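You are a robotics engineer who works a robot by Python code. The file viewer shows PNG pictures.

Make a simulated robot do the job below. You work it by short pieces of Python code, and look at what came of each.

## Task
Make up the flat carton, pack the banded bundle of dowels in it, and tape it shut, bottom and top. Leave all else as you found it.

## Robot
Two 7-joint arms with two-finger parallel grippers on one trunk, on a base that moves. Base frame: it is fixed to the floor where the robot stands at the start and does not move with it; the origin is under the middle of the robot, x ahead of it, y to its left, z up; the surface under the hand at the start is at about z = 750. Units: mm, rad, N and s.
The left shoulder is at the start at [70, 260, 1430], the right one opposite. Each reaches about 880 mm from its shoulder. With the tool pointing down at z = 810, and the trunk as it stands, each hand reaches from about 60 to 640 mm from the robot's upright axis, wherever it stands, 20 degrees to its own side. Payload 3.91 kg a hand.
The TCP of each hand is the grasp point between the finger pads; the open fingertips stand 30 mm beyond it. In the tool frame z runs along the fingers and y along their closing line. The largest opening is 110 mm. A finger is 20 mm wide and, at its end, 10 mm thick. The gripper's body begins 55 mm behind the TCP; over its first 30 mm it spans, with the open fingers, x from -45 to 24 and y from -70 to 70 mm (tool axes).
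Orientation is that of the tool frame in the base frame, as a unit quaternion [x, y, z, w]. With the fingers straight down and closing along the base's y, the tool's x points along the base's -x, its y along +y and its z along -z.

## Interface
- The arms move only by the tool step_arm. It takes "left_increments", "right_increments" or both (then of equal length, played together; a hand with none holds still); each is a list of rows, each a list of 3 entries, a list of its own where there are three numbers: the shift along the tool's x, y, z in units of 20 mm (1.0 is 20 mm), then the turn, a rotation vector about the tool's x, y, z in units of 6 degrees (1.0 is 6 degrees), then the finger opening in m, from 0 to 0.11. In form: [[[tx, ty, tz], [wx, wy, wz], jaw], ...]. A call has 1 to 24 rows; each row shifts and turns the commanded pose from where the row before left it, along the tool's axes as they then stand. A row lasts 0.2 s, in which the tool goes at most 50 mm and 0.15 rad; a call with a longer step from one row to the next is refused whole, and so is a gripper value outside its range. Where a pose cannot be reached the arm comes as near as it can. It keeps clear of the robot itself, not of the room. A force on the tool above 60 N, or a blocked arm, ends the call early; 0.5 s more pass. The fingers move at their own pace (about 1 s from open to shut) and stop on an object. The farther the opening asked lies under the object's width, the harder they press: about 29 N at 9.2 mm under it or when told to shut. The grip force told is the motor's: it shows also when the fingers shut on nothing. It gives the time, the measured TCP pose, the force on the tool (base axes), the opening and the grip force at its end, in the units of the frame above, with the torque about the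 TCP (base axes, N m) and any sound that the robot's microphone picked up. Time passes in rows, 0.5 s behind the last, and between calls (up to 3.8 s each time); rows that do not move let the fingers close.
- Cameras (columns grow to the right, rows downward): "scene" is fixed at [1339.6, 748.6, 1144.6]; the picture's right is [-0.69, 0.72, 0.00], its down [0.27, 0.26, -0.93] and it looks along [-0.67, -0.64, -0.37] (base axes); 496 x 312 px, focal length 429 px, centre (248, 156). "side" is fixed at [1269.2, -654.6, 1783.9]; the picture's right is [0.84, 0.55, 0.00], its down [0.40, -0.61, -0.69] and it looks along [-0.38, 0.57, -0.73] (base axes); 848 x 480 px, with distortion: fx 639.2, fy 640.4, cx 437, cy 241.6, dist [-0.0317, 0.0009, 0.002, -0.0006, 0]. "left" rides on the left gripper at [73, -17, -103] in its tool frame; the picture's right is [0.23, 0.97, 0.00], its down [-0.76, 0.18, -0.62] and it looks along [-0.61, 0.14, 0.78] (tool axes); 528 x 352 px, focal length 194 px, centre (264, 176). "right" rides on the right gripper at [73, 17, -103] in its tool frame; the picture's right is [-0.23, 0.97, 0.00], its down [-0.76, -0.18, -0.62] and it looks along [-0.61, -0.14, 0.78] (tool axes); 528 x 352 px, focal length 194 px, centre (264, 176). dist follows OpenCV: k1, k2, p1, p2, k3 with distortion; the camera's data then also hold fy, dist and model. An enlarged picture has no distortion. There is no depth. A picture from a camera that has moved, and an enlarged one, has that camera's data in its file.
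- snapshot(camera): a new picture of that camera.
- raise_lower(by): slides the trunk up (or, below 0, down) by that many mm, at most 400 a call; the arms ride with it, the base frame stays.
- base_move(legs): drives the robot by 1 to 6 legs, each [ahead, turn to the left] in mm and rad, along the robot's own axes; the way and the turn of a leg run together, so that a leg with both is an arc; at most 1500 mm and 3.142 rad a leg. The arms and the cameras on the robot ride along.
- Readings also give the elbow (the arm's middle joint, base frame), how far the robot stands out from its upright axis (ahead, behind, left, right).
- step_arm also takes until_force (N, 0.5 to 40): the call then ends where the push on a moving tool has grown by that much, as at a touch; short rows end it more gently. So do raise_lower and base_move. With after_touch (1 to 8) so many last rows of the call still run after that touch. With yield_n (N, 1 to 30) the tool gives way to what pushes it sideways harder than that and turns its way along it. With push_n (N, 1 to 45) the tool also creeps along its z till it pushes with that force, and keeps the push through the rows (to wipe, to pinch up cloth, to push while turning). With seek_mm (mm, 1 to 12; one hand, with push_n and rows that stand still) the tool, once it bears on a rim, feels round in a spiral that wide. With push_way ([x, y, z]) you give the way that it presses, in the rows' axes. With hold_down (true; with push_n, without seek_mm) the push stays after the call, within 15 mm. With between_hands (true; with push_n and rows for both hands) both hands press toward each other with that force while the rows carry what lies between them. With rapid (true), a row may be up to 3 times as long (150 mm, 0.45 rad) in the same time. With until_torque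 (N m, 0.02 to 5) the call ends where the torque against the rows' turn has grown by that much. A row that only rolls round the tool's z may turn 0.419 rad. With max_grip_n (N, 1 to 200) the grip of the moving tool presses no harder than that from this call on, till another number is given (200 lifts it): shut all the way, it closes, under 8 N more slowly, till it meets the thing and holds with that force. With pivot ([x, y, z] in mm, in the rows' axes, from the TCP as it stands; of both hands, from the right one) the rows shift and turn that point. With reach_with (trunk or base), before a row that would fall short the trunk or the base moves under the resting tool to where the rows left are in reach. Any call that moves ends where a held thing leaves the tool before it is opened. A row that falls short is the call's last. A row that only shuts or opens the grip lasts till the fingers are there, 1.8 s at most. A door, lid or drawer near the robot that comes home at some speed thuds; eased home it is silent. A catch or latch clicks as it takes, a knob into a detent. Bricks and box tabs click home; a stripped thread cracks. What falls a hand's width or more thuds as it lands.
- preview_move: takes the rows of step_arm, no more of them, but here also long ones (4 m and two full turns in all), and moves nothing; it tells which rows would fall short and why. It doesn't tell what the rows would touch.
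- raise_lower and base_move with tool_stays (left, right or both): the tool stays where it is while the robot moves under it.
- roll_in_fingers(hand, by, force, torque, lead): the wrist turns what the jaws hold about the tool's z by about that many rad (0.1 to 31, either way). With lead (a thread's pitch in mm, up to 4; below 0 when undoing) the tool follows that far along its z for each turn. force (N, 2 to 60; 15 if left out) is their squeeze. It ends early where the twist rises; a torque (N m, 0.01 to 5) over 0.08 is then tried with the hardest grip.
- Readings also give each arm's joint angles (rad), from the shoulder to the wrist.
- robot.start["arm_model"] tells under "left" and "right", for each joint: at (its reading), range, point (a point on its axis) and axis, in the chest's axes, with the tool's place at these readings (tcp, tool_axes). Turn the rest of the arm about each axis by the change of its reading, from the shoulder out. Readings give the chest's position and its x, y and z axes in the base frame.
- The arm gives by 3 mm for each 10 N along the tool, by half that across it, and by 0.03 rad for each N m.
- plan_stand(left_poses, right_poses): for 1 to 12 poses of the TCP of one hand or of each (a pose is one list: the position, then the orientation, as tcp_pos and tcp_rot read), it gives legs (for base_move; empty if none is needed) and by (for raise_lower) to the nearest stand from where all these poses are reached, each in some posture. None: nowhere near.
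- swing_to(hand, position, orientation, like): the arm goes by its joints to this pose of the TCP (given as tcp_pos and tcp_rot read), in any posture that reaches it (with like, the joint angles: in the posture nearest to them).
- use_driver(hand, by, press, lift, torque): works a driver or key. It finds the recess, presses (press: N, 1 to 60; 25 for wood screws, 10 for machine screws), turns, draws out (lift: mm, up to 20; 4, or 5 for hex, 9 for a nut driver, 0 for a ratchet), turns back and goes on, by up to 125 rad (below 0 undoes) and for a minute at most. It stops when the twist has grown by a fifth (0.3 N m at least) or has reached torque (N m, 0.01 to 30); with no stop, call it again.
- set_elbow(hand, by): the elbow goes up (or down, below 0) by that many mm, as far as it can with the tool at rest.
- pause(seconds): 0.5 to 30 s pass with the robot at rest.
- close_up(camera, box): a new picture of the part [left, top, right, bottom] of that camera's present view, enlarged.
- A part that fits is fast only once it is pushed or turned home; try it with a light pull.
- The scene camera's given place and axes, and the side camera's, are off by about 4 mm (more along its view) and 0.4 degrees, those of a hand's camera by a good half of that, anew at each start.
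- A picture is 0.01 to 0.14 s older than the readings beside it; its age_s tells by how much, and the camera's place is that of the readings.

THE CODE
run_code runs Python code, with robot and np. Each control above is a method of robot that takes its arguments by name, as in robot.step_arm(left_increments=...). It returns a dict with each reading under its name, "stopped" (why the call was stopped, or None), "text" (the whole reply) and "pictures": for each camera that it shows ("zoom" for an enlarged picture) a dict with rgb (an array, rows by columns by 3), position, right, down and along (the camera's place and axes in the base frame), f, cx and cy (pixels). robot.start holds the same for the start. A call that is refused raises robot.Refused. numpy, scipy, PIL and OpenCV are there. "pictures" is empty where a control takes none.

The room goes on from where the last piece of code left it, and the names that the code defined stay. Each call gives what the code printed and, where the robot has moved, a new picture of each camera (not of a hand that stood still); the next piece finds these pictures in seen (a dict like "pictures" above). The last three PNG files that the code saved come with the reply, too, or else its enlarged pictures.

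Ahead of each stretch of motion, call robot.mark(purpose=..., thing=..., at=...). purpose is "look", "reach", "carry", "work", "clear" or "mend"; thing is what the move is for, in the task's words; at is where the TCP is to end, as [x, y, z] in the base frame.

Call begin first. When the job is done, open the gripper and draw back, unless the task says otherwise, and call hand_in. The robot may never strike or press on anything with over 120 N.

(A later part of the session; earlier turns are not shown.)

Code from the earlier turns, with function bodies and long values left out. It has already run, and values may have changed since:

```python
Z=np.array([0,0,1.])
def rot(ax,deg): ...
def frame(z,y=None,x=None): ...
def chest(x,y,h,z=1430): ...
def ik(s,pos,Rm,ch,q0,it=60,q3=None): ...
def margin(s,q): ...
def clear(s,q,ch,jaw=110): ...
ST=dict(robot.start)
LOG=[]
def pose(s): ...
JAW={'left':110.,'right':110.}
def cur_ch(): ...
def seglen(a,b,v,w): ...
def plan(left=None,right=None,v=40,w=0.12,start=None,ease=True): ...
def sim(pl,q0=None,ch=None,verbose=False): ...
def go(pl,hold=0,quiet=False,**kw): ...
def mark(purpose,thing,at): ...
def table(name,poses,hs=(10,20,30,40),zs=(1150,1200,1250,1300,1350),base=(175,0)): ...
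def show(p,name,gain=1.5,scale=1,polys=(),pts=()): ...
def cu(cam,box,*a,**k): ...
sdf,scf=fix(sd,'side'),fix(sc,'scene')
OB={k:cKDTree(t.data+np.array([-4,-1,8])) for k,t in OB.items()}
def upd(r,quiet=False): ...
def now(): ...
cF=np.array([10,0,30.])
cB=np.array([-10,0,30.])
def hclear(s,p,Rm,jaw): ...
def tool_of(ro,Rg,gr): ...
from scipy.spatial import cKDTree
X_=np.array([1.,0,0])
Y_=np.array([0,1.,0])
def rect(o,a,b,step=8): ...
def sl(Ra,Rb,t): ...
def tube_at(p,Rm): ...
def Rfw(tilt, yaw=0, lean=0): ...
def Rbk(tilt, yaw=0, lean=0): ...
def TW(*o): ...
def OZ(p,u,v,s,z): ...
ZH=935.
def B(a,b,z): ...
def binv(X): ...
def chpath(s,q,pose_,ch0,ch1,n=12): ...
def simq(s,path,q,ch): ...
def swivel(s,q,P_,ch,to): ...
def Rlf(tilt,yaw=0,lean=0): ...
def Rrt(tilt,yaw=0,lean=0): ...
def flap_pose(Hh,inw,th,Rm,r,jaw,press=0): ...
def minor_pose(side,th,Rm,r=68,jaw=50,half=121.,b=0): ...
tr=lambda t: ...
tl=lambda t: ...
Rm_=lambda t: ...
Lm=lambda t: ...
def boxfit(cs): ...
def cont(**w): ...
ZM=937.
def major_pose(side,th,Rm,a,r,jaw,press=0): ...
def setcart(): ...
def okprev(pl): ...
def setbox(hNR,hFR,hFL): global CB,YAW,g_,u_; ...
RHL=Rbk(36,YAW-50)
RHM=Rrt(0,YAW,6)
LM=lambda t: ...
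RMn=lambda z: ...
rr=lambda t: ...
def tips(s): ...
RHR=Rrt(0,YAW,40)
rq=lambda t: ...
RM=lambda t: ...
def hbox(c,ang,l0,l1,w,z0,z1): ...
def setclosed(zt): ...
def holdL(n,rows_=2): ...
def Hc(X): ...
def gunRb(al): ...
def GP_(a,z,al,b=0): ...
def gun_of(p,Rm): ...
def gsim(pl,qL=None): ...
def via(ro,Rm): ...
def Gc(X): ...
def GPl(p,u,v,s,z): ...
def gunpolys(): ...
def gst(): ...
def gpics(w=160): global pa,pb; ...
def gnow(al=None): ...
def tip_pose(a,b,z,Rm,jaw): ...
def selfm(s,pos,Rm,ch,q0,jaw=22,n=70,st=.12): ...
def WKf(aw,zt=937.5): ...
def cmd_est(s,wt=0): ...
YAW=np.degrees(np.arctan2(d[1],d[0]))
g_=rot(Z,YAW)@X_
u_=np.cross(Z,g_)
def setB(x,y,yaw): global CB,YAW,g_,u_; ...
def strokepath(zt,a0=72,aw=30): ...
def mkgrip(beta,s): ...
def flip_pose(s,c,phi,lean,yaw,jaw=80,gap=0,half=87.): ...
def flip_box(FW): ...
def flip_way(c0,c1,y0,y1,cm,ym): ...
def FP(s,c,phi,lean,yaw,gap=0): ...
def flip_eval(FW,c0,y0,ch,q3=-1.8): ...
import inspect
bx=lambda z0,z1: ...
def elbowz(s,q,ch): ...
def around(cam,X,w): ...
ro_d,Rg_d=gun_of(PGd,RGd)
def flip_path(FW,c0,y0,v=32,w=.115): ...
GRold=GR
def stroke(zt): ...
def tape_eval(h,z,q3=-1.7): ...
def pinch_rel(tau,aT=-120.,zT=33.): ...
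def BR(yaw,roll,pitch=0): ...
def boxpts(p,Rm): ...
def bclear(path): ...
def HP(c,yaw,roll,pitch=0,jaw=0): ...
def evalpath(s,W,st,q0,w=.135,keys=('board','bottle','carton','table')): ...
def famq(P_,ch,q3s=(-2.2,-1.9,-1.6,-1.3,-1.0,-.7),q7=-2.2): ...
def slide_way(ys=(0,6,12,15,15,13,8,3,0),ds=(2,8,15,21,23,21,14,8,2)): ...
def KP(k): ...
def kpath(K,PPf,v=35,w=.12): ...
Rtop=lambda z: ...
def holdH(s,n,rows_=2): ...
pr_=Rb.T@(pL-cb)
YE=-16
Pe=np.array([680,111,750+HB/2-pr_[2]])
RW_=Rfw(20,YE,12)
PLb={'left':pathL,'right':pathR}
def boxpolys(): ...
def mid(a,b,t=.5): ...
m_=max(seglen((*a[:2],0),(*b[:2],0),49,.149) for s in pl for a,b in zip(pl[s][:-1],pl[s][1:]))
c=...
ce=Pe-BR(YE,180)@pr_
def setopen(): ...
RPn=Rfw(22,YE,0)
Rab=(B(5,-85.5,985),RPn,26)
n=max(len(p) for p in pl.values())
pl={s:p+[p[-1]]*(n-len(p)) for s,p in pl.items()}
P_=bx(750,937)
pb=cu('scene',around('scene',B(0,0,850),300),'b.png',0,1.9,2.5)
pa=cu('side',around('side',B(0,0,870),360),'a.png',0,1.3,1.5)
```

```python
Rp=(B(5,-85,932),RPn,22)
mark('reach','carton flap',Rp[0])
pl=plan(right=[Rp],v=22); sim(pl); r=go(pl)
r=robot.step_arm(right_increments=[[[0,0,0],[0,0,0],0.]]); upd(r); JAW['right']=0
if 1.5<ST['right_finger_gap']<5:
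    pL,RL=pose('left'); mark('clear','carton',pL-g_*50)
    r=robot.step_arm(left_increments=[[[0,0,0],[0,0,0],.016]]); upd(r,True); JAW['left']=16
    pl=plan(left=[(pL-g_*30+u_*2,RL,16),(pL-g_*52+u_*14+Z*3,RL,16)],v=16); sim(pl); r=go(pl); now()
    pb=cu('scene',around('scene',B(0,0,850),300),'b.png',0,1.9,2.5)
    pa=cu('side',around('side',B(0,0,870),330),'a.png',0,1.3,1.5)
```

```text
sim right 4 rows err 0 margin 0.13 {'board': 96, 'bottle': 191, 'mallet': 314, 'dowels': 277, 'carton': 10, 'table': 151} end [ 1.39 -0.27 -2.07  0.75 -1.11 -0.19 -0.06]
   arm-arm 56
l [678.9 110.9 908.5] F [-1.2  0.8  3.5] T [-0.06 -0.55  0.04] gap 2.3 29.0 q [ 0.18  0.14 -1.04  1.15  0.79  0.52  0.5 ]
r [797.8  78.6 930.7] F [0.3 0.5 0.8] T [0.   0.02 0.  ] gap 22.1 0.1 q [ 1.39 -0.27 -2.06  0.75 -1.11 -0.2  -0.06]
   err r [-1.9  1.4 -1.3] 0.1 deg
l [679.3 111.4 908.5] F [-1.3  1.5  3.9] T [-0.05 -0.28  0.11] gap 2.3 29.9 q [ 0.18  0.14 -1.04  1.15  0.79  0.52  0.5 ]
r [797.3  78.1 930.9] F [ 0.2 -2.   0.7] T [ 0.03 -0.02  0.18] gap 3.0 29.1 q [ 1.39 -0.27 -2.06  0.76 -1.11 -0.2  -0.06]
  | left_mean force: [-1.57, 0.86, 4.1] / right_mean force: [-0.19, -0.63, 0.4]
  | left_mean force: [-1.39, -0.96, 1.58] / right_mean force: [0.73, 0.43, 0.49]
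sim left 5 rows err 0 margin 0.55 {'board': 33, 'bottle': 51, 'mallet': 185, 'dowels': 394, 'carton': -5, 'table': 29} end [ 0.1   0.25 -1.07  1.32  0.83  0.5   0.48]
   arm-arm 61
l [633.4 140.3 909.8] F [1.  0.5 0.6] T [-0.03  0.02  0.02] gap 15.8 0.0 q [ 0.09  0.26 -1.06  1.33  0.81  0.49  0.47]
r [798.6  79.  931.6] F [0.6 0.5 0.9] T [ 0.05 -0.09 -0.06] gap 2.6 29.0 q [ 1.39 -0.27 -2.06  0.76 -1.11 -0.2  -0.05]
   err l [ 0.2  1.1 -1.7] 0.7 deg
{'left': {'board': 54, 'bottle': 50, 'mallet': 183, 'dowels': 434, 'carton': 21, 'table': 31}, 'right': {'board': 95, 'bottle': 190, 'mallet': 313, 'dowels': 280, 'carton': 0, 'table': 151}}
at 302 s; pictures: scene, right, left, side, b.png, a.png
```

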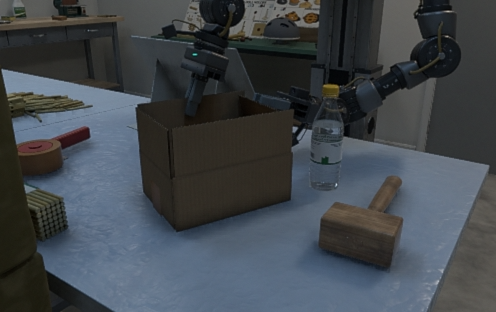

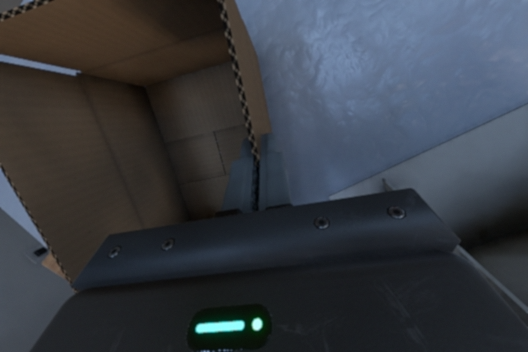

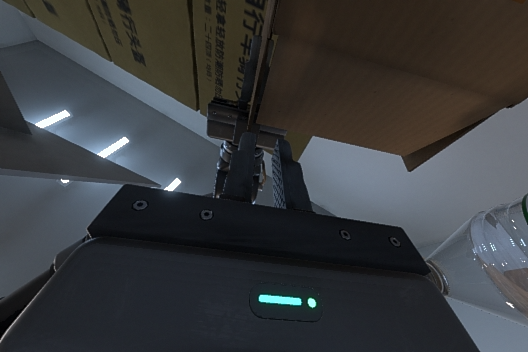

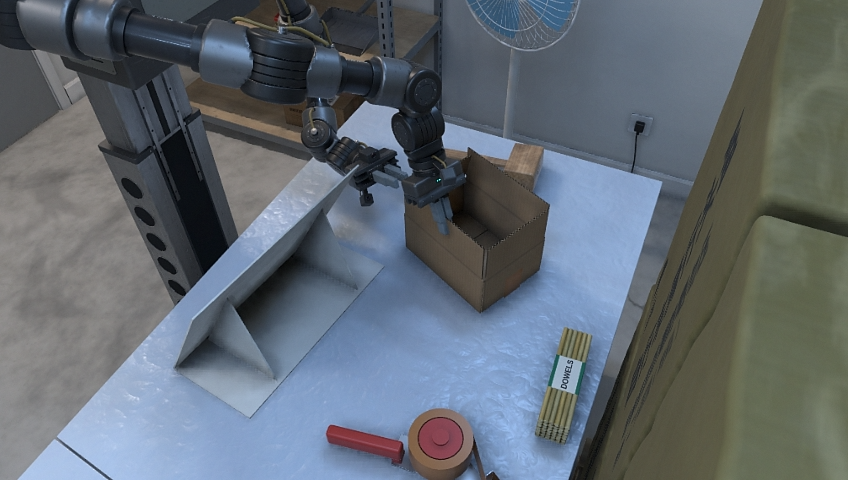

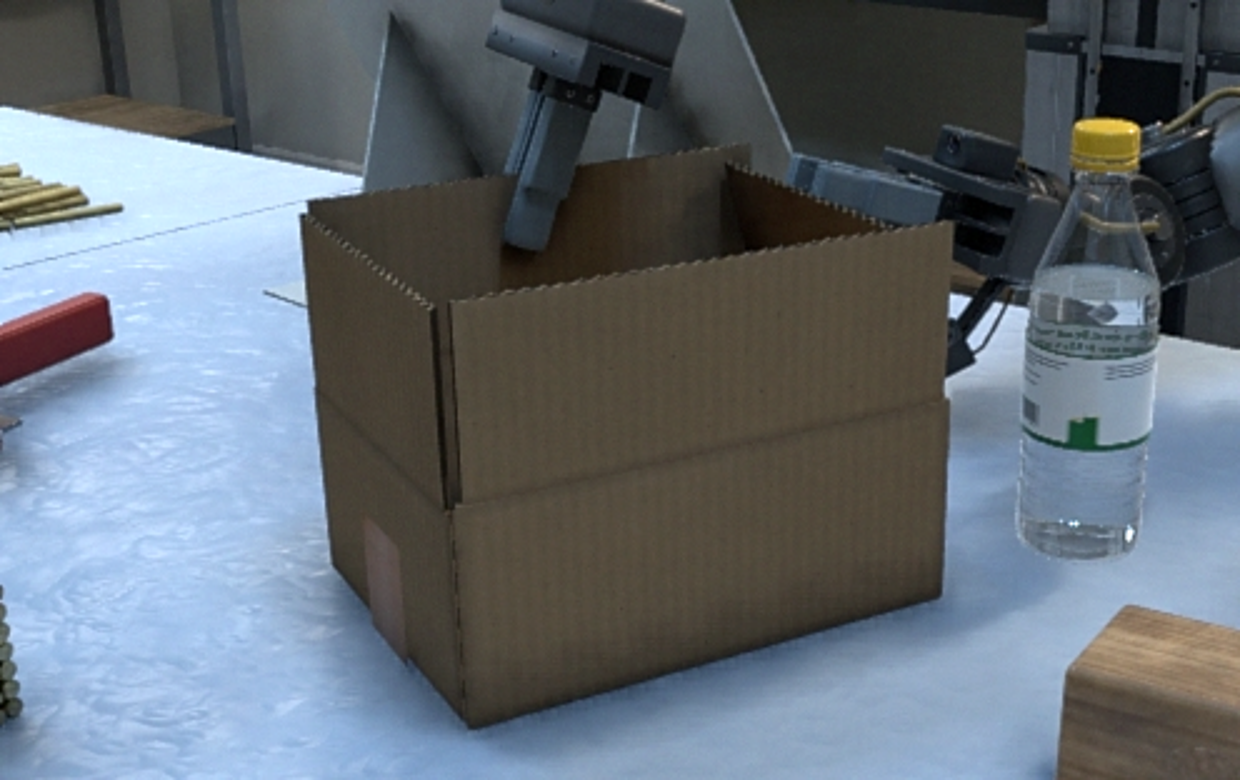

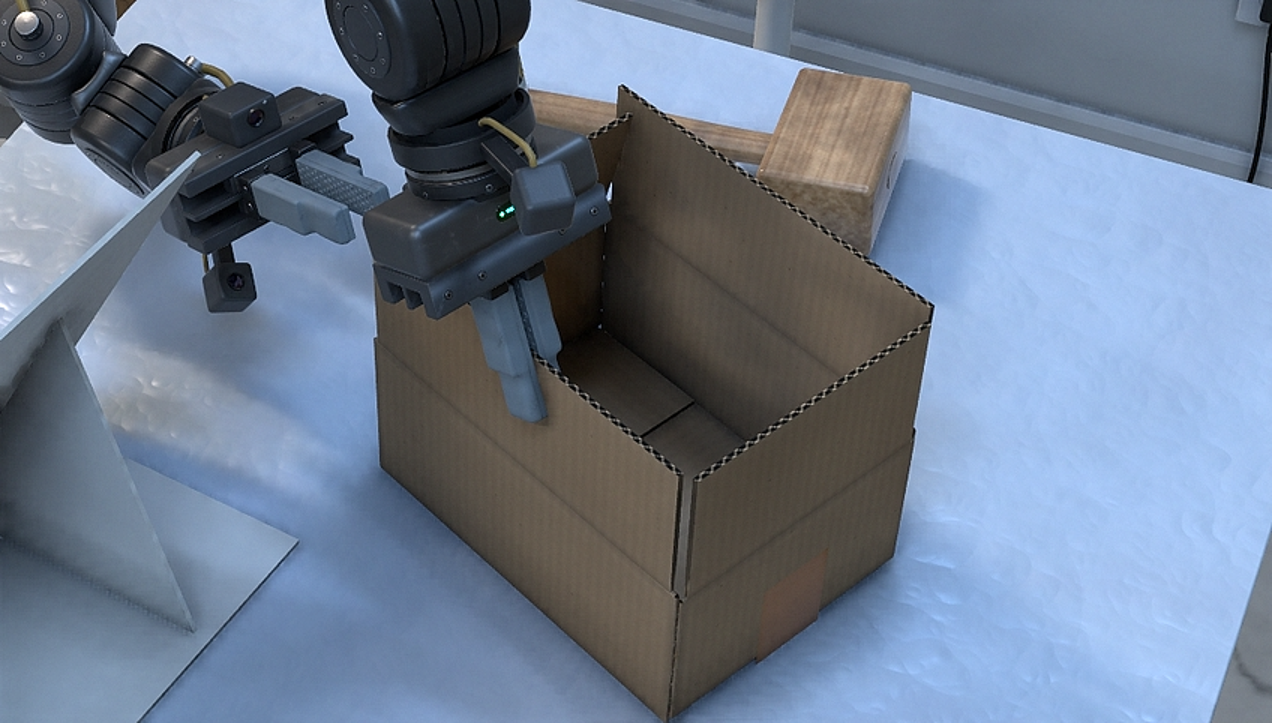

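```python
print('FRh',TW((pa,679,598,1.5),(pb,315,388,2.5)),'FLh',TW((pa,914,429,1.5),(pb,455,505,2.5)))
print('NLtop',TW((pa,621,86,1.5),(pb,951,223,2.5)),'FLtop',TW((pa,932,305,1.5),(pb,452,302,2.5)),'FRtop',TW((pa,680,474,1.5),(pb,308,203,2.5)))
print('far minor top',TW((pa,697,480,1.5),(pb,303,215,2.5)),TW((pa,928,324,1.5),(pb,433,307,2.5)))
print('near minor top',OZ(pa,628,117,1.5,931),OZ(pb,728,166,2.5,931))
print(OZ(pa,376,339,1.5,852),OZ(pb,949,399,2.5,852))
setbox(OZ(pa,376,339,1.5,852),OZ(pa,679,598,1.5,852),OZ(pa,914,429,1.5,852)); setopen()
print(binv(OZ(pa,628,117,1.5,931)),binv(pose('right')[0]))
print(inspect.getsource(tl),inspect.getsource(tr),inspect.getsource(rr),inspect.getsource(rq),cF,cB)
pd_=cu('side',around('side',[1130,-30,790],220),'d.png',0,1.3,1.5); pe_=cu('scene',around('scene',[1110,60,790],110),'e.png',0,2.2,2.5)
```

```text
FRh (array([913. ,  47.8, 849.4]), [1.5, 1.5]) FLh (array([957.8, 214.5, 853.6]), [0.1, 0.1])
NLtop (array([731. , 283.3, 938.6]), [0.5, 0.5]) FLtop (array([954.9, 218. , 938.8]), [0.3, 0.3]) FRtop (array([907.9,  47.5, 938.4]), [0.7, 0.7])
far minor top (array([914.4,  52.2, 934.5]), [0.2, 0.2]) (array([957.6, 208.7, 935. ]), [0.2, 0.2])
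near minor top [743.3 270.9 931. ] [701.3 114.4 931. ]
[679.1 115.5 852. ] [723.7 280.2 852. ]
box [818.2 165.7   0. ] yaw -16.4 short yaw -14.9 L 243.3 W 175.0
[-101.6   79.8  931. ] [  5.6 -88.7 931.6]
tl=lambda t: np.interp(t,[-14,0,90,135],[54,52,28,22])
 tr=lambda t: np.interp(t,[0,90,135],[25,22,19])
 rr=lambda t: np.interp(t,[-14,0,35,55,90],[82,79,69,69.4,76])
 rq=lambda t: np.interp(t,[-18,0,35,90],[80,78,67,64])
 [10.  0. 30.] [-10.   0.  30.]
at 302 s; pictures: d.png, e.png
```

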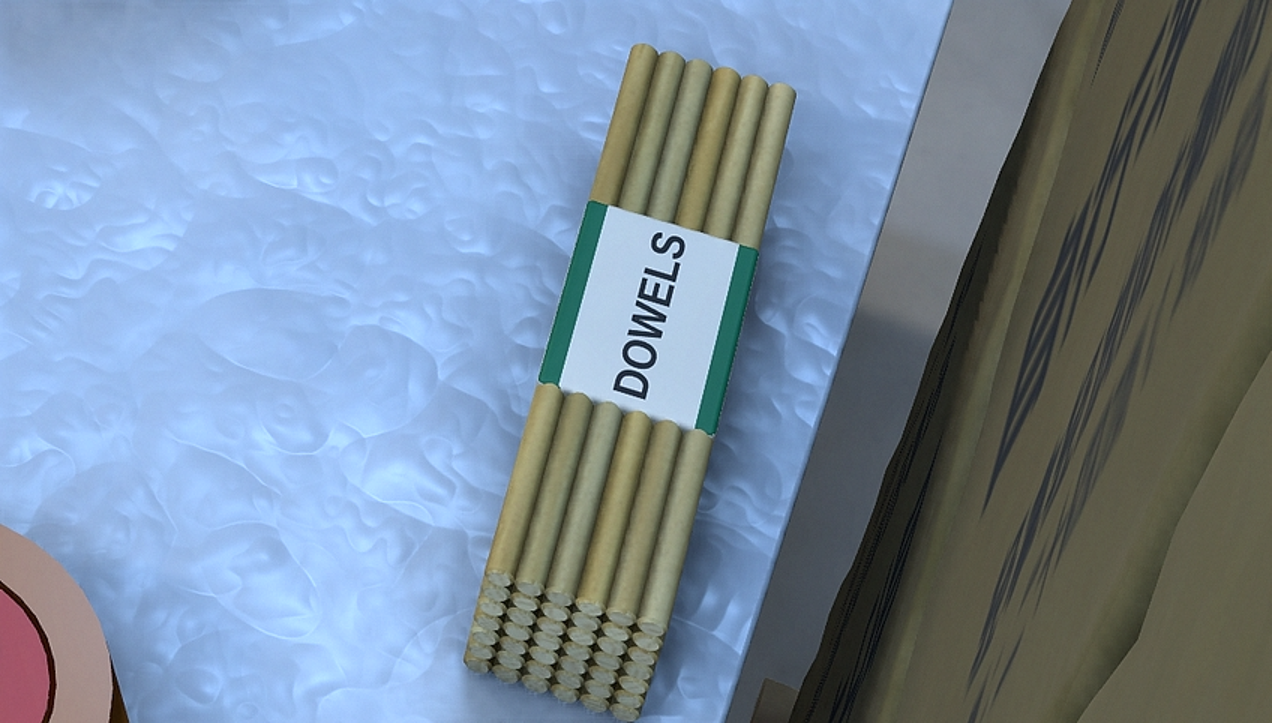

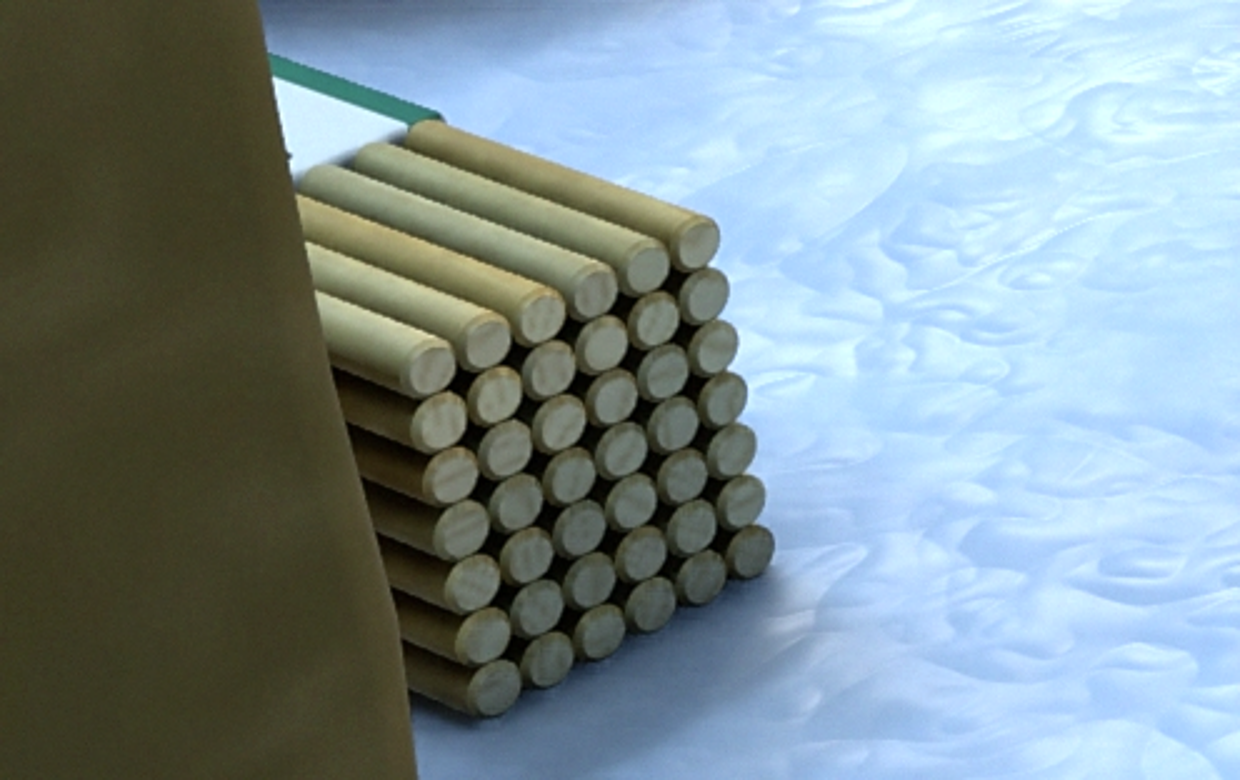

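```python
setB(818.4,164.5,-16); setopen()
print(sorted(set(round(np.degrees(l['robot x, y, heading'][2])) for l in LOG if 'robot x, y, heading' in l)), ST['robot x, y, heading'],ST['stands out'])
cs=[OZ(pd_,u,v,1.5,808) for u,v in [(644,47),(783,87),(650,629),(499,579)]]; print(cs)
print(TW((pd_,644,50,1.5),(pe_,698,245,2.5)),TW((pd_,783,90,1.5),(pe_,433,370,2.5)),OZ(pe_,752,553,2.5,754.5),OZ(pe_,494,690,2.5,754.5))
DC=np.mean(cs,0); DC[2]=0; ax=(cs[0]+cs[1]-cs[2]-cs[3]); DA=np.degrees(np.arctan2(ax[1],ax[0])); print(DC,DA,np.linalg.norm(ax)/2)
sv=OB.pop('carton'); svd=OB.pop('dowels')
def DG(out,axl,off=0,z=792): return (DC+rot(Z,DA)@X_*off+Z*z,Rfw(-axl,DA,0) if out==0 else rot(rot(Z,DA)@X_,-out)@Rfw(-axl,DA,0),80)
print(DG(15,0)[1].round(2))
for out,axl in [(8,20),(12,15),(15,0),(15,15),(20,0),(20,15),(25,10)]:
    P_=DG(out,axl); print('out',out,'axial',axl)
    for h in (45,55,65,75,85):
        o=[]
        for z in (1120,1150,1180,1220):
            b=None
            for q3 in (-2.1,-1.6,-1.1):
                q,e=ik('right',P_[0],P_[1],chest(169,0,h,z),[.8,1.0,q3,.6,-.9,-.5,0],it=50)
                if b is None or e<b[0]-.5: b=(e,q)
            o.append('%d: e%3d q4 %.2f m%.2f b%3d'%(z,b[0],b[1][3],margin('right',b[1]),clear('right',b[1],chest(169,0,h,z),80)['board']))
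        print('   h',h,' | '.join(o))
OB['carton']=sv; OB['dowels']=svd
```

```text
[0, 7, 18, 20, 23, 29] [169.2, 2.5, 0.124] [675.0, 284.0, 413.0, 330.0]
[array([1083.1,   66.7,  808. ]), array([1127.6,   77. ,  808. ]), array([1173.5, -119.6,  808. ]), array([1130. , -129.4,  808. ])]
(array([1083.8,   65.8,  807.6]), [0.2, 0.2]) (array([1127.9,   76.4,  807.3]), [0.1, 0.1]) [1084.4   66.9  754.5] [1128.5   77.5  754.5]
[1128.55   -26.325    0.   ] 103.29580665438016 201.75798001566133
[[-0.23  0.94  0.25]
 [ 0.97  0.22  0.06]
 [-0.    0.26 -0.97]]
out 8 axial 20
   h 45 1120: e 36 q4 0.34 m0.31 b-22 | 1150: e 43 q4 0.34 m0.31 b -8 | 1180: e 52 q4 0.34 m0.31 b  9 | 1220: e 65 q4 0.04 m0.01 b 67
   h 55 1120: e 45 q4 0.04 m0.01 b 20 | 1150: e 44 q4 0.52 m0.01 b 81 | 1180: e 53 q4 0.47 m0.01 b 98 | 1220: e 65 q4 0.34 m0.01 b111
   h 65 1120: e 27 q4 0.37 m0.01 b 48 | 1150: e 29 q4 0.04 m0.01 b 39 | 1180: e 33 q4 0.34 m0.01 b 87 | 1220: e 41 q4 0.34 m0.01 b111
   h 75 1120: e  3 q4 0.08 m0.01 b 22 | 1150: e  2 q4 0.04 m0.01 b 34 | 1180: e 42 q4 0.04 m0.01 b 54 | 1220: e 10 q4 0.08 m0.01 b 82
   h 85 1120: e  0 q4 0.22 m0.19 b 35 | 1150: e  0 q4 0.36 m0.20 b 67 | 1180: e  0 q4 0.34 m0.12 b 84 | 1220: e 25 q4 0.34 m0.24 b111
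out 12 axial 15
   h 45 1120: e 55 q4 0.11 m0.01 b 27 | 1150: e 56 q4 0.04 m0.01 b 37 | 1180: e 61 q4 0.04 m0.01 b 53 | 1220: e 72 q4 0.37 m0.01 b104
   h 55 1120: e 27 q4 0.34 m0.01 b 48 | 1150: e 29 q4 0.07 m0.01 b 41 | 1180: e 32 q4 0.46 m0.01 b 97 | 1220: e 42 q4 0.39 m0.01 b116
   h 65 1120: e  0 q4 0.19 m0.01 b 35 | 1150: e  2 q4 0.17 m0.01 b 53 | 1180: e  7 q4 0.04 m0.01 b 56 | 1220: e 21 q4 0.04 m0.01 b 79
   h 75 1120: e  0 q4 0.32 m0.28 b 47 | 1150: e  0 q4 0.43 m0.11 b 75 | 1180: e  0 q4 0.44 m0.01 b 96 | 1220: e  0 q4 0.26 m0.02 b104
   h 85 1120: e  0 q4 0.45 m0.42 b 57 | 1150: e  0 q4 0.53 m0.33 b 84 | 1180: e  0 q4 0.54 m0.08 b104 | 1220: e  1 q4 0.18 m0.15 b 94
out 15 axial 0
   h 45 1120: e 29 q4 0.04 m0.01 b 19 | 1150: e 31 q4 0.42 m0.01 b 73 | 1180: e 38 q4 0.34 m0.01 b 86 | 1220: e 48 q4 0.36 m0.01 b107
   h 55 1120: e  0 q4 0.27 m0.01 b 43 | 1150: e  1 q4 0.15 m0.01 b 50 | 1180: e  9 q4 0.04 m0.01 b 54 | 1220: e 22 q4 0.34 m0.01 b112
   h 65 1120: e  0 q4 0.53 m0.12 b 61 | 1150: e  0 q4 0.55 m0.01 b 84 | 1180: e  0 q4 0.49 m0.01 b100 | 1220: e  0 q4 0.18 m0.02 b 96
   h 75 1120: e  0 q4 0.37 m0.15 b 49 | 1150: e  0 q4 0.52 m0.43 b 81 | 1180: e  0 q4 0.57 m0.14 b107 | 1220: e  0 q4 0.33 m0.23 b113
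   h 85 1120: e  0 q4 0.68 m0.39 b 77 | 1150: e  3 q4 0.67 m0.01 b 97 | 1180: e  0 q4 0.22 m0.19 b 77 | 1220: e  8 q4 0.31 m0.27 b110
out 15 axial 15
   h 45 1120: e 42 q4 0.44 m0.01 b 55 | 1150: e 46 q4 0.07 m0.01 b 38 | 1180: e 51 q4 0.04 m0.01 b 52 | 1220: e 61 q4 0.37 m0.01 b103
   h 55 1120: e 12 q4 0.05 m0.01 b 21 | 1150: e 17 q4 0.35 m0.01 b 67 | 1180: e 21 q4 0.41 m0.01 b 92 | 1220: e 31 q4 0.40 m0.01 b115
   h 65 1120: e  0 q4 0.53 m0.01 b 61 | 1150: e  0 q4 0.48 m0.01 b 78 | 1180: e  0 q4 0.38 m0.01 b 90 | 1220: e  4 q4 0.07 m0.01 b 80
   h 75 1120: e  0 q4 0.52 m0.29 b 56 | 1150: e  0 q4 0.57 m0.17 b 83 | 1180: e  0 q4 0.57 m0.01 b106 | 1220: e  0 q4 0.45 m0.02 b123
   h 85 1120: e  0 q4 0.62 m0.47 b 67 | 1150: e  0 q4 0.63 m0.37 b 91 | 1180: e  0 q4 0.63 m0.08 b112 | 1220: e  0 q4 0.41 m0.20 b117
out 20 axial 0
   h 45 1120: e  8 q4 0.04 m0.01 b 16 | 1150: e 13 q4 0.44 m0.01 b 73 | 1180: e 19 q4 0.42 m0.01 b 90 | 1220: e 32 q4 0.34 m0.01 b101
   h 55 1120: e  0 q4 0.63 m0.01 b 66 | 1150: e  0 q4 0.57 m0.01 b 84 | 1180: e  0 q4 0.47 m0.01 b 96 | 1220: e  2 q4 0.15 m0.01 b 88
   h 65 1120: e  0 q4 0.73 m0.15 b 66 | 1150: e  0 q4 0.73 m0.03 b 92 | 1180: e  0 q4 0.68 m0.01 b112 | 1220: e  0 q4 0.54 m0.02 b131
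   h 75 1120: e  0 q4 0.72 m0.28 b 60 | 1150: e  0 q4 0.73 m0.44 b 88 | 1180: e  0 q4 0.72 m0.19 b115 | 1220: e  0 q4 0.60 m0.04 b136
   h 85 1120: e  0 q4 0.82 m0.45 b 84 | 1150: e  0 q4 0.77 m0.13 b103 | 1180: e  0 q4 0.41 m0.38 b 93 | 1220: e  0 q4 0.22 m0.18 b 98
out 20 axial 15
   h 45 1120: e 24 q4 0.37 m0.01 b 46 | 1150: e 27 q4 0.41 m0.01 b 69 | 1180: e 34 q4 0.04 m0.01 b 48 | 1220: e 44 q4 0.38 m0.01 b101
   h 55 1120: e  0 q4 0.52 m0.01 b 58 | 1150: e  0 q4 0.42 m0.01 b 71 | 1180: e  1 q4 0.19 m0.01 b 68 | 1220: e 14 q4 0.41 m0.01 b114
   h 65 1120: e  0 q4 0.74 m0.01 b 71 | 1150: e  0 q4 0.70 m0.01 b 91 | 1180: e  0 q4 0.64 m0.01 b108 | 1220: e  0 q4 0.49 m0.01 b124
   h 75 1120: e  0 q4 0.74 m0.33 b 59 | 1150: e  0 q4 0.74 m0.22 b 89 | 1180: e  0 q4 0.73 m0.01 b115 | 1220: e  0 q4 0.64 m0.01 b137
   h 85 1120: e  0 q4 0.81 m0.54 b 76 | 1150: e  0 q4 0.78 m0.42 b 99 | 1180: e  0 q4 0.75 m0.13 b120 | 1220: e  0 q4 0.63 m0.03 b136
out 25 axial 10
   h 45 1120: e  0 q4 0.37 m0.01 b 44 | 1150: e  2 q4 0.25 m0.01 b 52 | 1180: e 12 q4 0.34 m0.01 b 79 | 1220: e 24 q4 0.04 m0.01 b 53
   h 55 1120: e  0 q4 0.78 m0.01 b 72 | 1150: e  0 q4 0.72 m0.01 b 90 | 1180: e  0 q4 0.64 m0.01 b106 | 1220: e  0 q4 0.45 m0.01 b116
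   h 65 1120: e  0 q4 0.90 m0.05 b 72 | 1150: e  0 q4 0.87 m0.01 b 97 | 1180: e  0 q4 0.81 m0.01 b117 | 1220: e  0 q4 0.70 m0.01 b139
   h 75 1120: e  0 q4 0.90 m0.35 b 60 | 1150: e  0 q4 0.88 m0.36 b 89 | 1180: e  0 q4 0.86 m0.11 b118 | 1220: e  0 q4 0.78 m0.01 b147
   h 85 1120: e  0 q4 0.96 m0.60 b 86 | 1150: e  0 q4 0.92 m0.41 b107 | 1180: e  0 q4 0.86 m0.15 b127 | 1220: e  0 q4 0.72 m0.02 b142
at 302 s; pictures: none, as the robot has not moved
```

```python
print('shelf',[OZ(sdf,u,v,1,z) for u,v,z in [(190,100,110),(320,150,110),(380,78,620),(180,25,620),(437,25,620)]])
def DG(out,off=0,z=792,jaw=85): return (DC+rot(Z,DA)@X_*off+Z*z,rot(rot(Z,DA)@X_,-out)@Rfw(0,DA-180,0),jaw)
qR=np.array(ST['right_joint angles']); ch=cur_ch(); pR,RR=pose('right')
def run(s,W,st,q,ch,nm,w=.135,v=40):
    path=plan(**{s:W},start={s:st},w=w,v=v)[s]; q_,mm,me,qs=simq(s,path,q,ch); qs=np.array([q]+qs); cl=[clear(s,a,ch,p[2]) for a,p in zip(qs[1:],path[1:])]
    print('  %-8s'%nm,len(path)-1,'e%d m%.2f st%.2f'%(me,mm,np.abs(np.diff(qs,axis=0)).max()),{k[:3]:min(c[k] for c in cl) for k in ('board','bottle','carton','mallet','table')},q_.round(2)); return q_,path[-1]
for H,zl,out in [(72,1165,20),(76,1160,18),(76,1175,20),(80,1165,16)]:
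    print(H,zl,out); dz=1351-zl
    q,P_=run('right',[(pR+Z*55,RR,40),(np.array([870,0,1010.]),Rfw(20,-40,20),70)],(pR,RR,20),qR,ch,'up')
    q,e=chpath('right',q,P_,(169,0,7,1351),(169,0,H,1351),20); print('   turned',q.round(2),round(e))
    G=DG(out); q,P_=run('right',[(G[0]+Z*(dz+25),G[1],85)],P_,q,chest(169,0,H,1351),'out')
    q,P_=run('right',[G],(P_[0]-Z*dz,P_[1],85),q,chest(169,0,H,zl),'grasp')
    RB=Rfw(0,YAW,0)
    q,P_=run('right',[(np.array([1020,40,1015.]),sl(G[1],RB,.4),55),(B(8,0,1005),RB,55)],(G[0]+Z*dz,G[1],55),q,chest(169,0,H,1351),'carry')
    q2,P2=run('right',[(B(8,0,797),RB,55)],P_,q,chest(169,0,H,1351),'place')
    q,e=chpath('right',q,P_,(169,0,H,1351),(169,0,29,1351),20); print('   turned',q.round(2),round(e))
    q2,P2=run('right',[(B(8,0,797),RB,55)],P_,q,chest(169,0,29,1351),'place29')
```

```text
shelf [array([-1060. ,   800.3,   110. ]), array([-309.6,  845.6,  110. ]), array([ 86.2, 793.3, 620. ]), array([-771.1,  678. ,  620. ]), array([  46.1, 1201.2,  620. ])]
72 1165 20
  up       6 e0 m0.15 st0.11 {'boa': 100, 'bot': 195, 'car': 12, 'mal': 328, 'tab': 178} [ 1.51  0.1  -1.88  1.12 -1.01 -0.34  0.19]
   turned [ 1.55  1.96 -1.98  2.14 -1.02 -0.68  0.38] 0
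  out      8 e0 m0.35 st0.24 {'boa': 176, 'bot': 328, 'car': 60, 'mal': 440, 'tab': 208} [ 1.52  1.49 -2.22  0.72 -0.72  0.34  0.53]
  grasp    2 e0 m0.35 st0.08 {'boa': 99, 'bot': 332, 'car': 117, 'mal': 492, 'tab': -3} [ 1.36  1.46 -2.22  0.71 -0.57  0.4   0.66]
  carry    11 e0 m0.22 st0.19 {'boa': 183, 'bot': 203, 'car': 47, 'mal': 273, 'tab': 196} [ 1.72  1.45 -2.05  1.83 -1.25 -0.06  0.33]
  place    7 e0 m0.29 st0.13 {'boa': 173, 'bot': 159, 'car': 15, 'mal': 199, 'tab': 17} [ 1.18  1.13 -2.22  1.4  -0.56 -0.02  0.29]
   turned [ 1.59  0.13 -2.07  0.9  -1.18  0.32  0.05] 0
  place29  7 e25 m0.01 st0.34 {'boa': 87, 'bot': 151, 'car': 7, 'mal': 204, 'tab': 23} [ 1.18 -0.1  -2.56  0.34 -0.68  0.62  0.19]
76 1160 18
  up       6 e0 m0.15 st0.11 {'boa': 100, 'bot': 195, 'car': 12, 'mal': 328, 'tab': 178} [ 1.51  0.1  -1.88  1.12 -1.01 -0.34  0.19]
   turned [ 1.54  2.09 -1.98  2.14 -0.98 -0.67  0.3 ] 0
  out      8 e0 m0.35 st0.26 {'boa': 177, 'bot': 328, 'car': 61, 'mal': 440, 'tab': 214} [ 1.48  1.56 -2.22  0.65 -0.74  0.43  0.5 ]
  grasp    2 e0 m0.35 st0.10 {'boa': 96, 'bot': 314, 'car': 113, 'mal': 491, 'tab': -2} [ 1.28  1.52 -2.22  0.67 -0.54  0.5   0.68]
  carry    11 e0 m0.19 st0.20 {'boa': 183, 'bot': 203, 'car': 48, 'mal': 273, 'tab': 201} [ 1.59  1.58 -1.89  1.86 -1.28 -0.08  0.3 ]
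  place    7 e0 m0.27 st0.14 {'boa': 173, 'bot': 159, 'car': 15, 'mal': 199, 'tab': 17} [ 1.1   1.22 -2.17  1.44 -0.52 -0.04  0.28]
   turned [ 1.55  0.13 -1.96  0.85 -1.26  0.24 -0.02] 0
  place29  7 e25 m0.01 st0.34 {'boa': 87, 'bot': 151, 'car': 7, 'mal': 204, 'tab': 23} [ 1.18 -0.1  -2.56  0.34 -0.68  0.62  0.19]
76 1175 20
  up       6 e0 m0.15 st0.11 {'boa': 100, 'bot': 195, 'car': 12, 'mal': 328, 'tab': 178} [ 1.51  0.1  -1.88  1.12 -1.01 -0.34  0.19]
   turned [ 1.54  2.09 -1.98  2.14 -0.98 -0.67  0.3 ] 0
  out      8 e0 m0.35 st0.25 {'boa': 176, 'bot': 328, 'car': 60, 'mal': 440, 'tab': 198} [ 1.41  1.57 -2.22  0.73 -0.61  0.4   0.6 ]
  grasp    2 e0 m0.35 st0.11 {'boa': 111, 'bot': 322, 'car': 113, 'mal': 492, 'tab': -3} [ 1.19  1.52 -2.22  0.72 -0.41  0.46  0.79]
  carry    11 e0 m0.19 st0.23 {'boa': 183, 'bot': 203, 'car': 47, 'mal': 273, 'tab': 188} [ 1.5   1.58 -1.81  1.86 -1.28 -0.08  0.3 ]
  place    7 e0 m0.27 st0.14 {'boa': 173, 'bot': 159, 'car': 15, 'mal': 199, 'tab': 17} [ 1.05  1.23 -2.08  1.43 -0.56 -0.05  0.26]
   turned [ 1.53  0.13 -1.89  0.83 -1.3   0.19 -0.06] 0
  place29  7 e25 m0.01 st0.34 {'boa': 87, 'bot': 151, 'car': 7, 'mal': 204, 'tab': 23} [ 1.18 -0.1  -2.56  0.34 -0.68  0.62  0.19]
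80 1165 16
  up       6 e0 m0.15 st0.11 {'boa': 100, 'bot': 195, 'car': 12, 'mal': 328, 'tab': 178} [ 1.51  0.1  -1.88  1.12 -1.01 -0.34  0.19]
   turned [ 1.54  2.22 -1.99  2.13 -0.93 -0.65  0.23] 0
  out      8 e0 m0.35 st0.32 {'boa': 177, 'bot': 328, 'car': 60, 'mal': 440, 'tab': 210} [ 1.25  1.6  -2.22  0.62 -0.58  0.59  0.65]
  grasp    2 e0 m0.35 st0.16 {'boa': 103, 'bot': 297, 'car': 107, 'mal': 481, 'tab': -1} [ 0.98  1.56 -2.22  0.64 -0.27  0.64  0.94]
  carry    11 e0 m0.25 st0.31 {'boa': 183, 'bot': 203, 'car': 48, 'mal': 273, 'tab': 198} [ 1.22  1.69 -1.58  1.89 -1.21 -0.07  0.29]
  place    7 e0 m0.33 st0.13 {'boa': 173, 'bot': 159, 'car': 15, 'mal': 199, 'tab': 17} [ 0.87  1.33 -1.92  1.46 -0.53 -0.06  0.24]
   turned [ 1.47  0.14 -1.69  0.74 -1.41  0.03 -0.17] 0
  place29  7 e25 m0.01 st0.40 {'boa': 87, 'bot': 151, 'car': 7, 'mal': 204, 'tab': 23} [ 1.18 -0.1  -2.56  0.34 -0.68  0.62  0.19]
at 302 s; pictures: none, as the robot has not moved
```

```python
print(ZH,ZM)
ZH,ZM=852.,853.5
def setori():
    global RHL,RHR,RHM
    RHL=Rbk(36,YAW-45); RHR=Rrt(0,YAW,40); RHM=Rrt(0,YAW,6)
for x,y,yw in [(818.4,164.5,-16),(822,143,-16)]:
    setB(x,y,yw); setopen(); setori(); print('#####',x,y,yw)
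    for nm,s,Ps in [('Lm','left',[Lm(t) for t in (5,30,60,90)]),('Rm','right',[Rm_(t) for t in (-10,30,60,90)]),('RMn','right',[RMn(z) for z in (920,840)]),('LM','left',[LM(t) for t in (-10,30,60,90)]),('RM','right',[RM(t) for t in (-12,30,60,90)]),('Lseam','left',[tip_pose(0,0,856,RHL,32),tip_pose(-28,64,856,Rbk(36,YAW-72),56)])]:
        hc=[hclear(s,*p) for p in Ps]; print(nm,[(c['board'],c['bottle'],c['mallet']) for c in hc])
    table('minors',[('left',*Lm(10)),('left',*Lm(90)),('right',*Rm_(-10)),('right',*Rm_(90))],hs=(22,29,36,45),zs=(1260,1300,1350),base=(169,0))
    table('majors',[('left',*LM(-10)),('left',*tip_pose(0,0,856,RHL,32)),('right',*RMn(840)),('right',*RM(90))],hs=(15,22,29,36),zs=(1220,1260,1300),base=(169,0))
setB(818.4,164.5,-16); setopen()
```

```text
935.0 937.0
##### 818.4 164.5 -16
Lm [(108, 2, 202), (102, 3, 217), (107, 20, 219), (111, 41, 204)]
Rm [(221, 252, 313), (196, 221, 294), (174, 192, 269), (161, 171, 246)]
RMn [(115, 159, 275), (116, 151, 252)]
LM [(290, 129, 159), (244, 106, 155), (224, 90, 143), (214, 74, 129)]
RM [(68, 227, 351), (85, 191, 300), (91, 178, 273), (90, 173, 258)]
Lseam [(179, 66, 156), (260, 93, 107)]
== minors
 h 22 1260:   1(1.9)/  41(1.4)/  --     / 140(0.8)  1300:   1(1.8)/  41(1.3)/  --     / 138(0.6)  1350:   1(1.7)/  41(1.1)/  --     /  --     
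 h 29 1260:   1(1.8)/  41(1.2)/ 198(0.8)/ 160(1.1)  1300:   1(1.7)/  41(1.1)/ 201(0.7)/ 161(1.0)  1350:   1(1.6)/  41(1.0)/ 194(0.5)/ 161(0.8)
 h 36 1260:   1(1.7)/  41(0.9)/ 221(1.1)/ 161(1.3)  1300:   1(1.6)/  41(0.8)/ 221(1.0)/ 161(1.2)  1350:   1(1.5)/  --     / 221(0.9)/ 161(1.0)
 h 45 1260:   1(1.5)/  --     / 221(1.3)/ 161(1.5)  1300:   1(1.4)/  --     / 221(1.3)/ 161(1.4)  1350:   1(1.3)/  --     / 221(1.2)/ 161(1.3)
== majors
 h 15 1220: 129(0.9)/  66(1.1)/ 116(1.0)/  90(1.5)  1260: 129(0.8)/  66(1.0)/ 116(0.9)/  90(1.4)  1300: 129(0.7)/  66(0.9)/ 116(0.7)/  90(1.3)
 h 22 1220: 129(0.5)/  66(0.9)/ 116(1.2)/  90(1.6)  1260:  --     /  66(0.8)/ 116(1.1)/  90(1.5)  1300:  --     /  66(0.6)/ 116(1.0)/  90(1.4)
 h 29 1220:  --     /  --     / 116(1.4)/  90(1.7)  1260:  --     /  --     / 116(1.3)/  90(1.7)  1300:  --     /  --     / 116(1.2)/  90(1.6)
 h 36 1220:  --     /  --     / 116(1.5)/  90(1.8)  1260:  --     /  --     / 116(1.5)/  90(1.8)  1300:  --     /  --     / 116(1.4)/  90(1.7)
##### 822 143 -16
Lm [(86, 10, 213), (82, 15, 229), (91, 35, 231), (91, 55, 217)]
Rm [(217, 265, 330), (190, 235, 312), (166, 206, 286), (153, 186, 264)]
RMn [(118, 177, 294), (119, 170, 273)]
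LM [(274, 130, 161), (228, 102, 162), (209, 89, 153), (199, 76, 143)]
RM [(71, 247, 372), (88, 210, 320), (94, 196, 294), (93, 191, 279)]
Lseam [(166, 74, 172), (244, 100, 115)]
== minors
 h 22 1260:   9(1.9)/  55(1.4)/ 152(0.4)/ 144(0.9)  1300:   9(1.8)/  55(1.3)/  --     / 144(0.7)  1350:   9(1.7)/  55(1.1)/  --     / 136(0.5)
 h 29 1260:   9(1.8)/  55(1.1)/ 206(0.9)/ 153(1.1)  1300:   9(1.7)/  55(1.1)/ 208(0.8)/ 153(1.0)  1350:   9(1.6)/  55(0.9)/ 206(0.6)/ 153(0.9)
 h 36 1260:   9(1.6)/  --     / 217(1.1)/ 153(1.3)  1300:   9(1.6)/  --     / 217(1.1)/ 153(1.2)  1350:   9(1.5)/  --     / 217(1.0)/ 153(1.1)
 h 45 1260:   9(1.5)/  --     / 217(1.4)/ 153(1.5)  1300:   9(1.4)/  --     / 217(1.3)/ 153(1.4)  1350:   9(1.3)/  --     / 217(1.2)/ 153(1.3)
== majors
 h 15 1220: 130(0.9)/  74(1.1)/ 119(1.0)/  93(1.5)  1260: 130(0.8)/  74(1.0)/ 119(0.9)/  93(1.4)  1300: 130(0.7)/  74(0.9)/ 119(0.8)/  93(1.3)
 h 22 1220: 130(0.5)/  74(0.8)/ 119(1.2)/  93(1.6)  1260:  --     /  74(0.7)/ 119(1.2)/  93(1.6)  1300:  --     /  74(0.5)/ 119(1.1)/  93(1.5)
 h 29 1220:  --     /  --     / 119(1.4)/  93(1.7)  1260:  --     /  --     / 119(1.4)/  93(1.7)  1300:  --     /  --     / 119(1.3)/  93(1.6)
 h 36 1220:  --     /  --     / 119(1.6)/  93(1.9)  1260:  --     /  --     / 119(1.5)/  93(1.8)  1300:  --     /  --     / 119(1.4)/  93(1.7)
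at 302 s; pictures: none, as the robot has not moved
```

```python
setB(816,144,-16); setopen(); setori()
def Rg(tilt,yaw,spin,lean=0): return rot(Z,yaw)@rot(Y_,-tilt)@rot(X_,lean)@rot(Z,spin)@frame(-Z,x=-X_)
for tilt,dy,spin,b0 in [(30,0,0,-10),(30,10,-10,-15),(35,10,-10,-15),(25,0,0,-10),(35,15,-15,-20)]:
    Rm=Rg(tilt,YAW+dy,spin); Ps=[minor_pose(-1,t,Rm,jaw=0,b=b0*(1-t/110)+dy*.7*t/110,r=70) for t in (5,30,60,90,108)]
    print(tilt,dy,spin,[(c['board'],c['bottle']) for c in [hclear('left',*p) for p in Ps]])
    for P_ in (Ps[0],Ps[-1]):
        o=[]
        for q3 in (-2.2,-1.8,-1.4):
            q,e=ik('left',P_[0],P_[1],chest(169,0,29,1310),[1.2,.4,q3,1.5,-.7,-.2,.8],q3=q3); o.append('%s e%d'%(q.round(1),e))
        print('    ',*o)
GR=mkgrip(52,8); PGn,RGn=tool_of(ro_d,Rg_d,GR); print(PGn)
for h in (13,16,20):
    print(h,[ (z,)+tuple((clear('right',q,chest(169,0,h,z),40)['board'],round(q[3],1)) for q in [ik('right',PGn,RGn,chest(169,0,h,z),[1.24,.58,-2.13,.89,-.16,0,-1.24],q3=q3)[0] for q3 in (-1.8,-2.2)]) for z in (1280,1310,1340)])
GR=GRold
```

```text
30 0 0 [(76, 46), (74, 59), (83, 71), (96, 69), (101, 63)]
     [ 1.6 -0.1 -2.2  1.6 -0.6 -0.3  2.4] e0 [ 1.4 -0.  -1.8  1.5 -0.9 -0.5  2.2] e0 [ 1.1  0.  -1.4  1.5 -1.1 -0.7  1.9] e0
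     [ 1.4 -0.3 -2.2  1.  -0.5 -0.2  2.2] e0 [ 1.2 -0.2 -1.8  1.  -0.7 -0.4  1.8] e0 [ 1.  -0.1 -1.4  1.  -0.8 -0.6  1.5] e0
30 10 -10 [(62, 57), (63, 66), (77, 75), (89, 75), (89, 67)]
     [ 1.6 -0.2 -2.2  1.6 -0.7 -0.4  2.5] e0 [ 1.4 -0.1 -1.8  1.5 -1.  -0.6  2.2] e0 [ 1.1 -0.  -1.4  1.5 -1.2 -0.8  2. ] e0
     [ 1.4 -0.3 -2.2  1.  -0.6 -0.2  2.2] e0 [ 1.2 -0.2 -1.8  1.  -0.8 -0.5  1.8] e0 [ 1.  -0.2 -1.4  1.  -0.8 -0.7  1.4] e0
35 10 -10 [(63, 52), (63, 60), (75, 68), (88, 71), (89, 63)]
     [ 1.6 -0.2 -2.2  1.6 -0.7 -0.5  2.5] e0 [ 1.4 -0.  -1.8  1.6 -0.9 -0.7  2.2] e0 [ 1.1  0.  -1.4  1.5 -1.1 -0.9  1.9] e0
     [ 1.4 -0.2 -2.2  1.1 -0.5 -0.4  2.2] e0 [ 1.2 -0.1 -1.8  1.1 -0.7 -0.6  1.8] e0 [ 1.  -0.1 -1.4  1.1 -0.7 -0.8  1.4] e0
25 0 0 [(73, 53), (73, 67), (84, 77), (98, 74), (101, 68)]
     [ 1.7 -0.2 -2.2  1.5 -0.7 -0.2  2.5] e0 [ 1.4 -0.1 -1.8  1.4 -1.  -0.4  2.2] e0 [ 1.2 -0.  -1.4  1.4 -1.2 -0.6  2. ] e0
     [ 1.4 -0.3 -2.2  0.9 -0.6 -0.1  2.2] e0 [ 1.2 -0.2 -1.8  0.9 -0.8 -0.3  1.8] e0 [ 1.1 -0.2 -1.4  0.8 -0.9 -0.5  1.5] e0
35 15 -15 [(54, 61), (55, 66), (70, 72), (79, 75), (81, 66)]
     [ 1.6 -0.2 -2.2  1.6 -0.7 -0.6  2.5] e0 [ 1.4 -0.1 -1.8  1.6 -1.  -0.7  2.2] e0 [ 1.1 -0.  -1.4  1.5 -1.2 -1.   1.9] e0
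     [ 1.4 -0.3 -2.2  1.1 -0.6 -0.4  2.2] e0 [ 1.2 -0.2 -1.8  1.1 -0.7 -0.6  1.8] e0 [ 1.  -0.1 -1.4  1.1 -0.7 -0.8  1.3] e0
[ 903.739 -308.558  782.714]
13 [(1280, (20, np.float64(1.1)), (30, np.float64(1.1))), (1310, (19, np.float64(1.0)), (29, np.float64(1.0))), (1340, (17, np.float64(0.8)), (27, np.float64(0.9)))]
16 [(1280, (24, np.float64(1.2)), (34, np.float64(1.2))), (1310, (23, np.float64(1.1)), (34, np.float64(1.1))), (1340, (21, np.float64(0.9)), (32, np.float64(0.9)))]
20 [(1280, (29, np.float64(1.2)), (39, np.float64(1.2))), (1310, (28, np.float64(1.1)), (39, np.float64(1.1))), (1340, (27, np.float64(1.0)), (38, np.float64(1.0)))]
at 302 s; pictures: none, as the robot has not moved
```

```python
pR,RR=pose('right'); d=np.array([816-818.4,144-164.5,0])
mark('carry','carton',pR+d)
r=go(plan(right=[(pR+d,RR,0)],v=8))
r=robot.step_arm(right_increments=[[[0,0,0],[0,0,0],.02]]); upd(r,True); JAW['right']=20
qL=np.array(ST['left_joint angles']); ch=cur_ch(); L0=(*pose('left'),16)
for pk,tk,yk in [((720,215,1090),33,-25),((720,215,1090),38,-35),((700,215,1090),33,-35)]:
    Pk=(np.array(pk,float),Rg(tk,yk,0),10)
    for m1,t1,m2,t2 in [((645,160,975),.15,(690,190,1050),.5),((645,160,975),.25,(690,190,1050),.7),((645,165,1000),.1,(700,195,1070),.35)]:
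        q,_=run('left',[(np.array(m1,float),sl(L0[1],Pk[1],t1),16),(np.array(m2,float),sl(L0[1],Pk[1],t2),16),Pk],L0,qL,ch,'park')
pa=cu('side',around('side',B(0,0,870),330),'a.png',0,1.3,1.5); show(pa,'a.png',1.3,1.5,polys=bx(750,852))
```

```text
l [633.7 140.1 910. ] F [0.4 0.3 0.1] T [ 0.01 -0.02  0.  ] gap 15.8 0.0 q [ 0.09  0.26 -1.06  1.33  0.81  0.49  0.48]
r [796.4  58.1 932.1] F [0.4 0.5 0.4] T [0.06 0.03 0.05] gap 2.6 28.9 q [ 1.4  -0.19 -2.04  0.89 -1.12 -0.25 -0.02]
   err r [ 0.2 -0.4  0.5] 0.2 deg
  | left_mean force: [0.34, -0.03, 0.2] / right_mean force: [-0.34, -0.08, 0.07]
  park     11 e0 m0.07 st0.52 {'boa': 63, 'bot': 37, 'car': 21, 'mal': 191, 'tab': 61} [ 1.22  0.57 -1.14  1.9  -1.4  -0.55  2.12]
  park     11 e0 m0.05 st0.53 {'boa': 60, 'bot': 40, 'car': 22, 'mal': 189, 'tab': 54} [ 1.2   0.56 -1.1   1.9  -1.42 -0.56  2.11]
  park     13 e0 m0.09 st0.41 {'boa': 61, 'bot': 40, 'car': 24, 'mal': 190, 'tab': 56} [ 1.23  0.58 -1.16  1.9  -1.38 -0.55  2.12]
  park     11 e0 m0.30 st0.37 {'boa': 63, 'bot': 34, 'car': 21, 'mal': 190, 'tab': 59} [ 1.2   0.67 -1.17  1.92 -1.17 -0.47  1.83]
  park     11 e0 m0.29 st0.39 {'boa': 61, 'bot': 37, 'car': 22, 'mal': 189, 'tab': 53} [ 1.19  0.66 -1.16  1.92 -1.17 -0.47  1.83]
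  park     12 e0 m0.31 st0.33 {'boa': 61, 'bot': 39, 'car': 24, 'mal': 190, 'tab': 56} [ 1.2   0.67 -1.18  1.92 -1.16 -0.47  1.83]
  park     12 e0 m0.18 st0.37 {'boa': 63, 'bot': 34, 'car': 21, 'mal': 190, 'tab': 58} [ 1.25  0.65 -1.2   1.96 -1.29 -0.44  1.96]
  park     11 e0 m0.16 st0.43 {'boa': 61, 'bot': 37, 'car': 22, 'mal': 189, 'tab': 54} [ 1.23  0.64 -1.18  1.96 -1.31 -0.45  1.95]
  park     13 e0 m0.19 st0.33 {'boa': 61, 'bot': 39, 'car': 24, 'mal': 190, 'tab': 56} [ 1.26  0.65 -1.22  1.96 -1.27 -0.44  1.96]
at 304 s; pictures: scene, right, side, a.png
```

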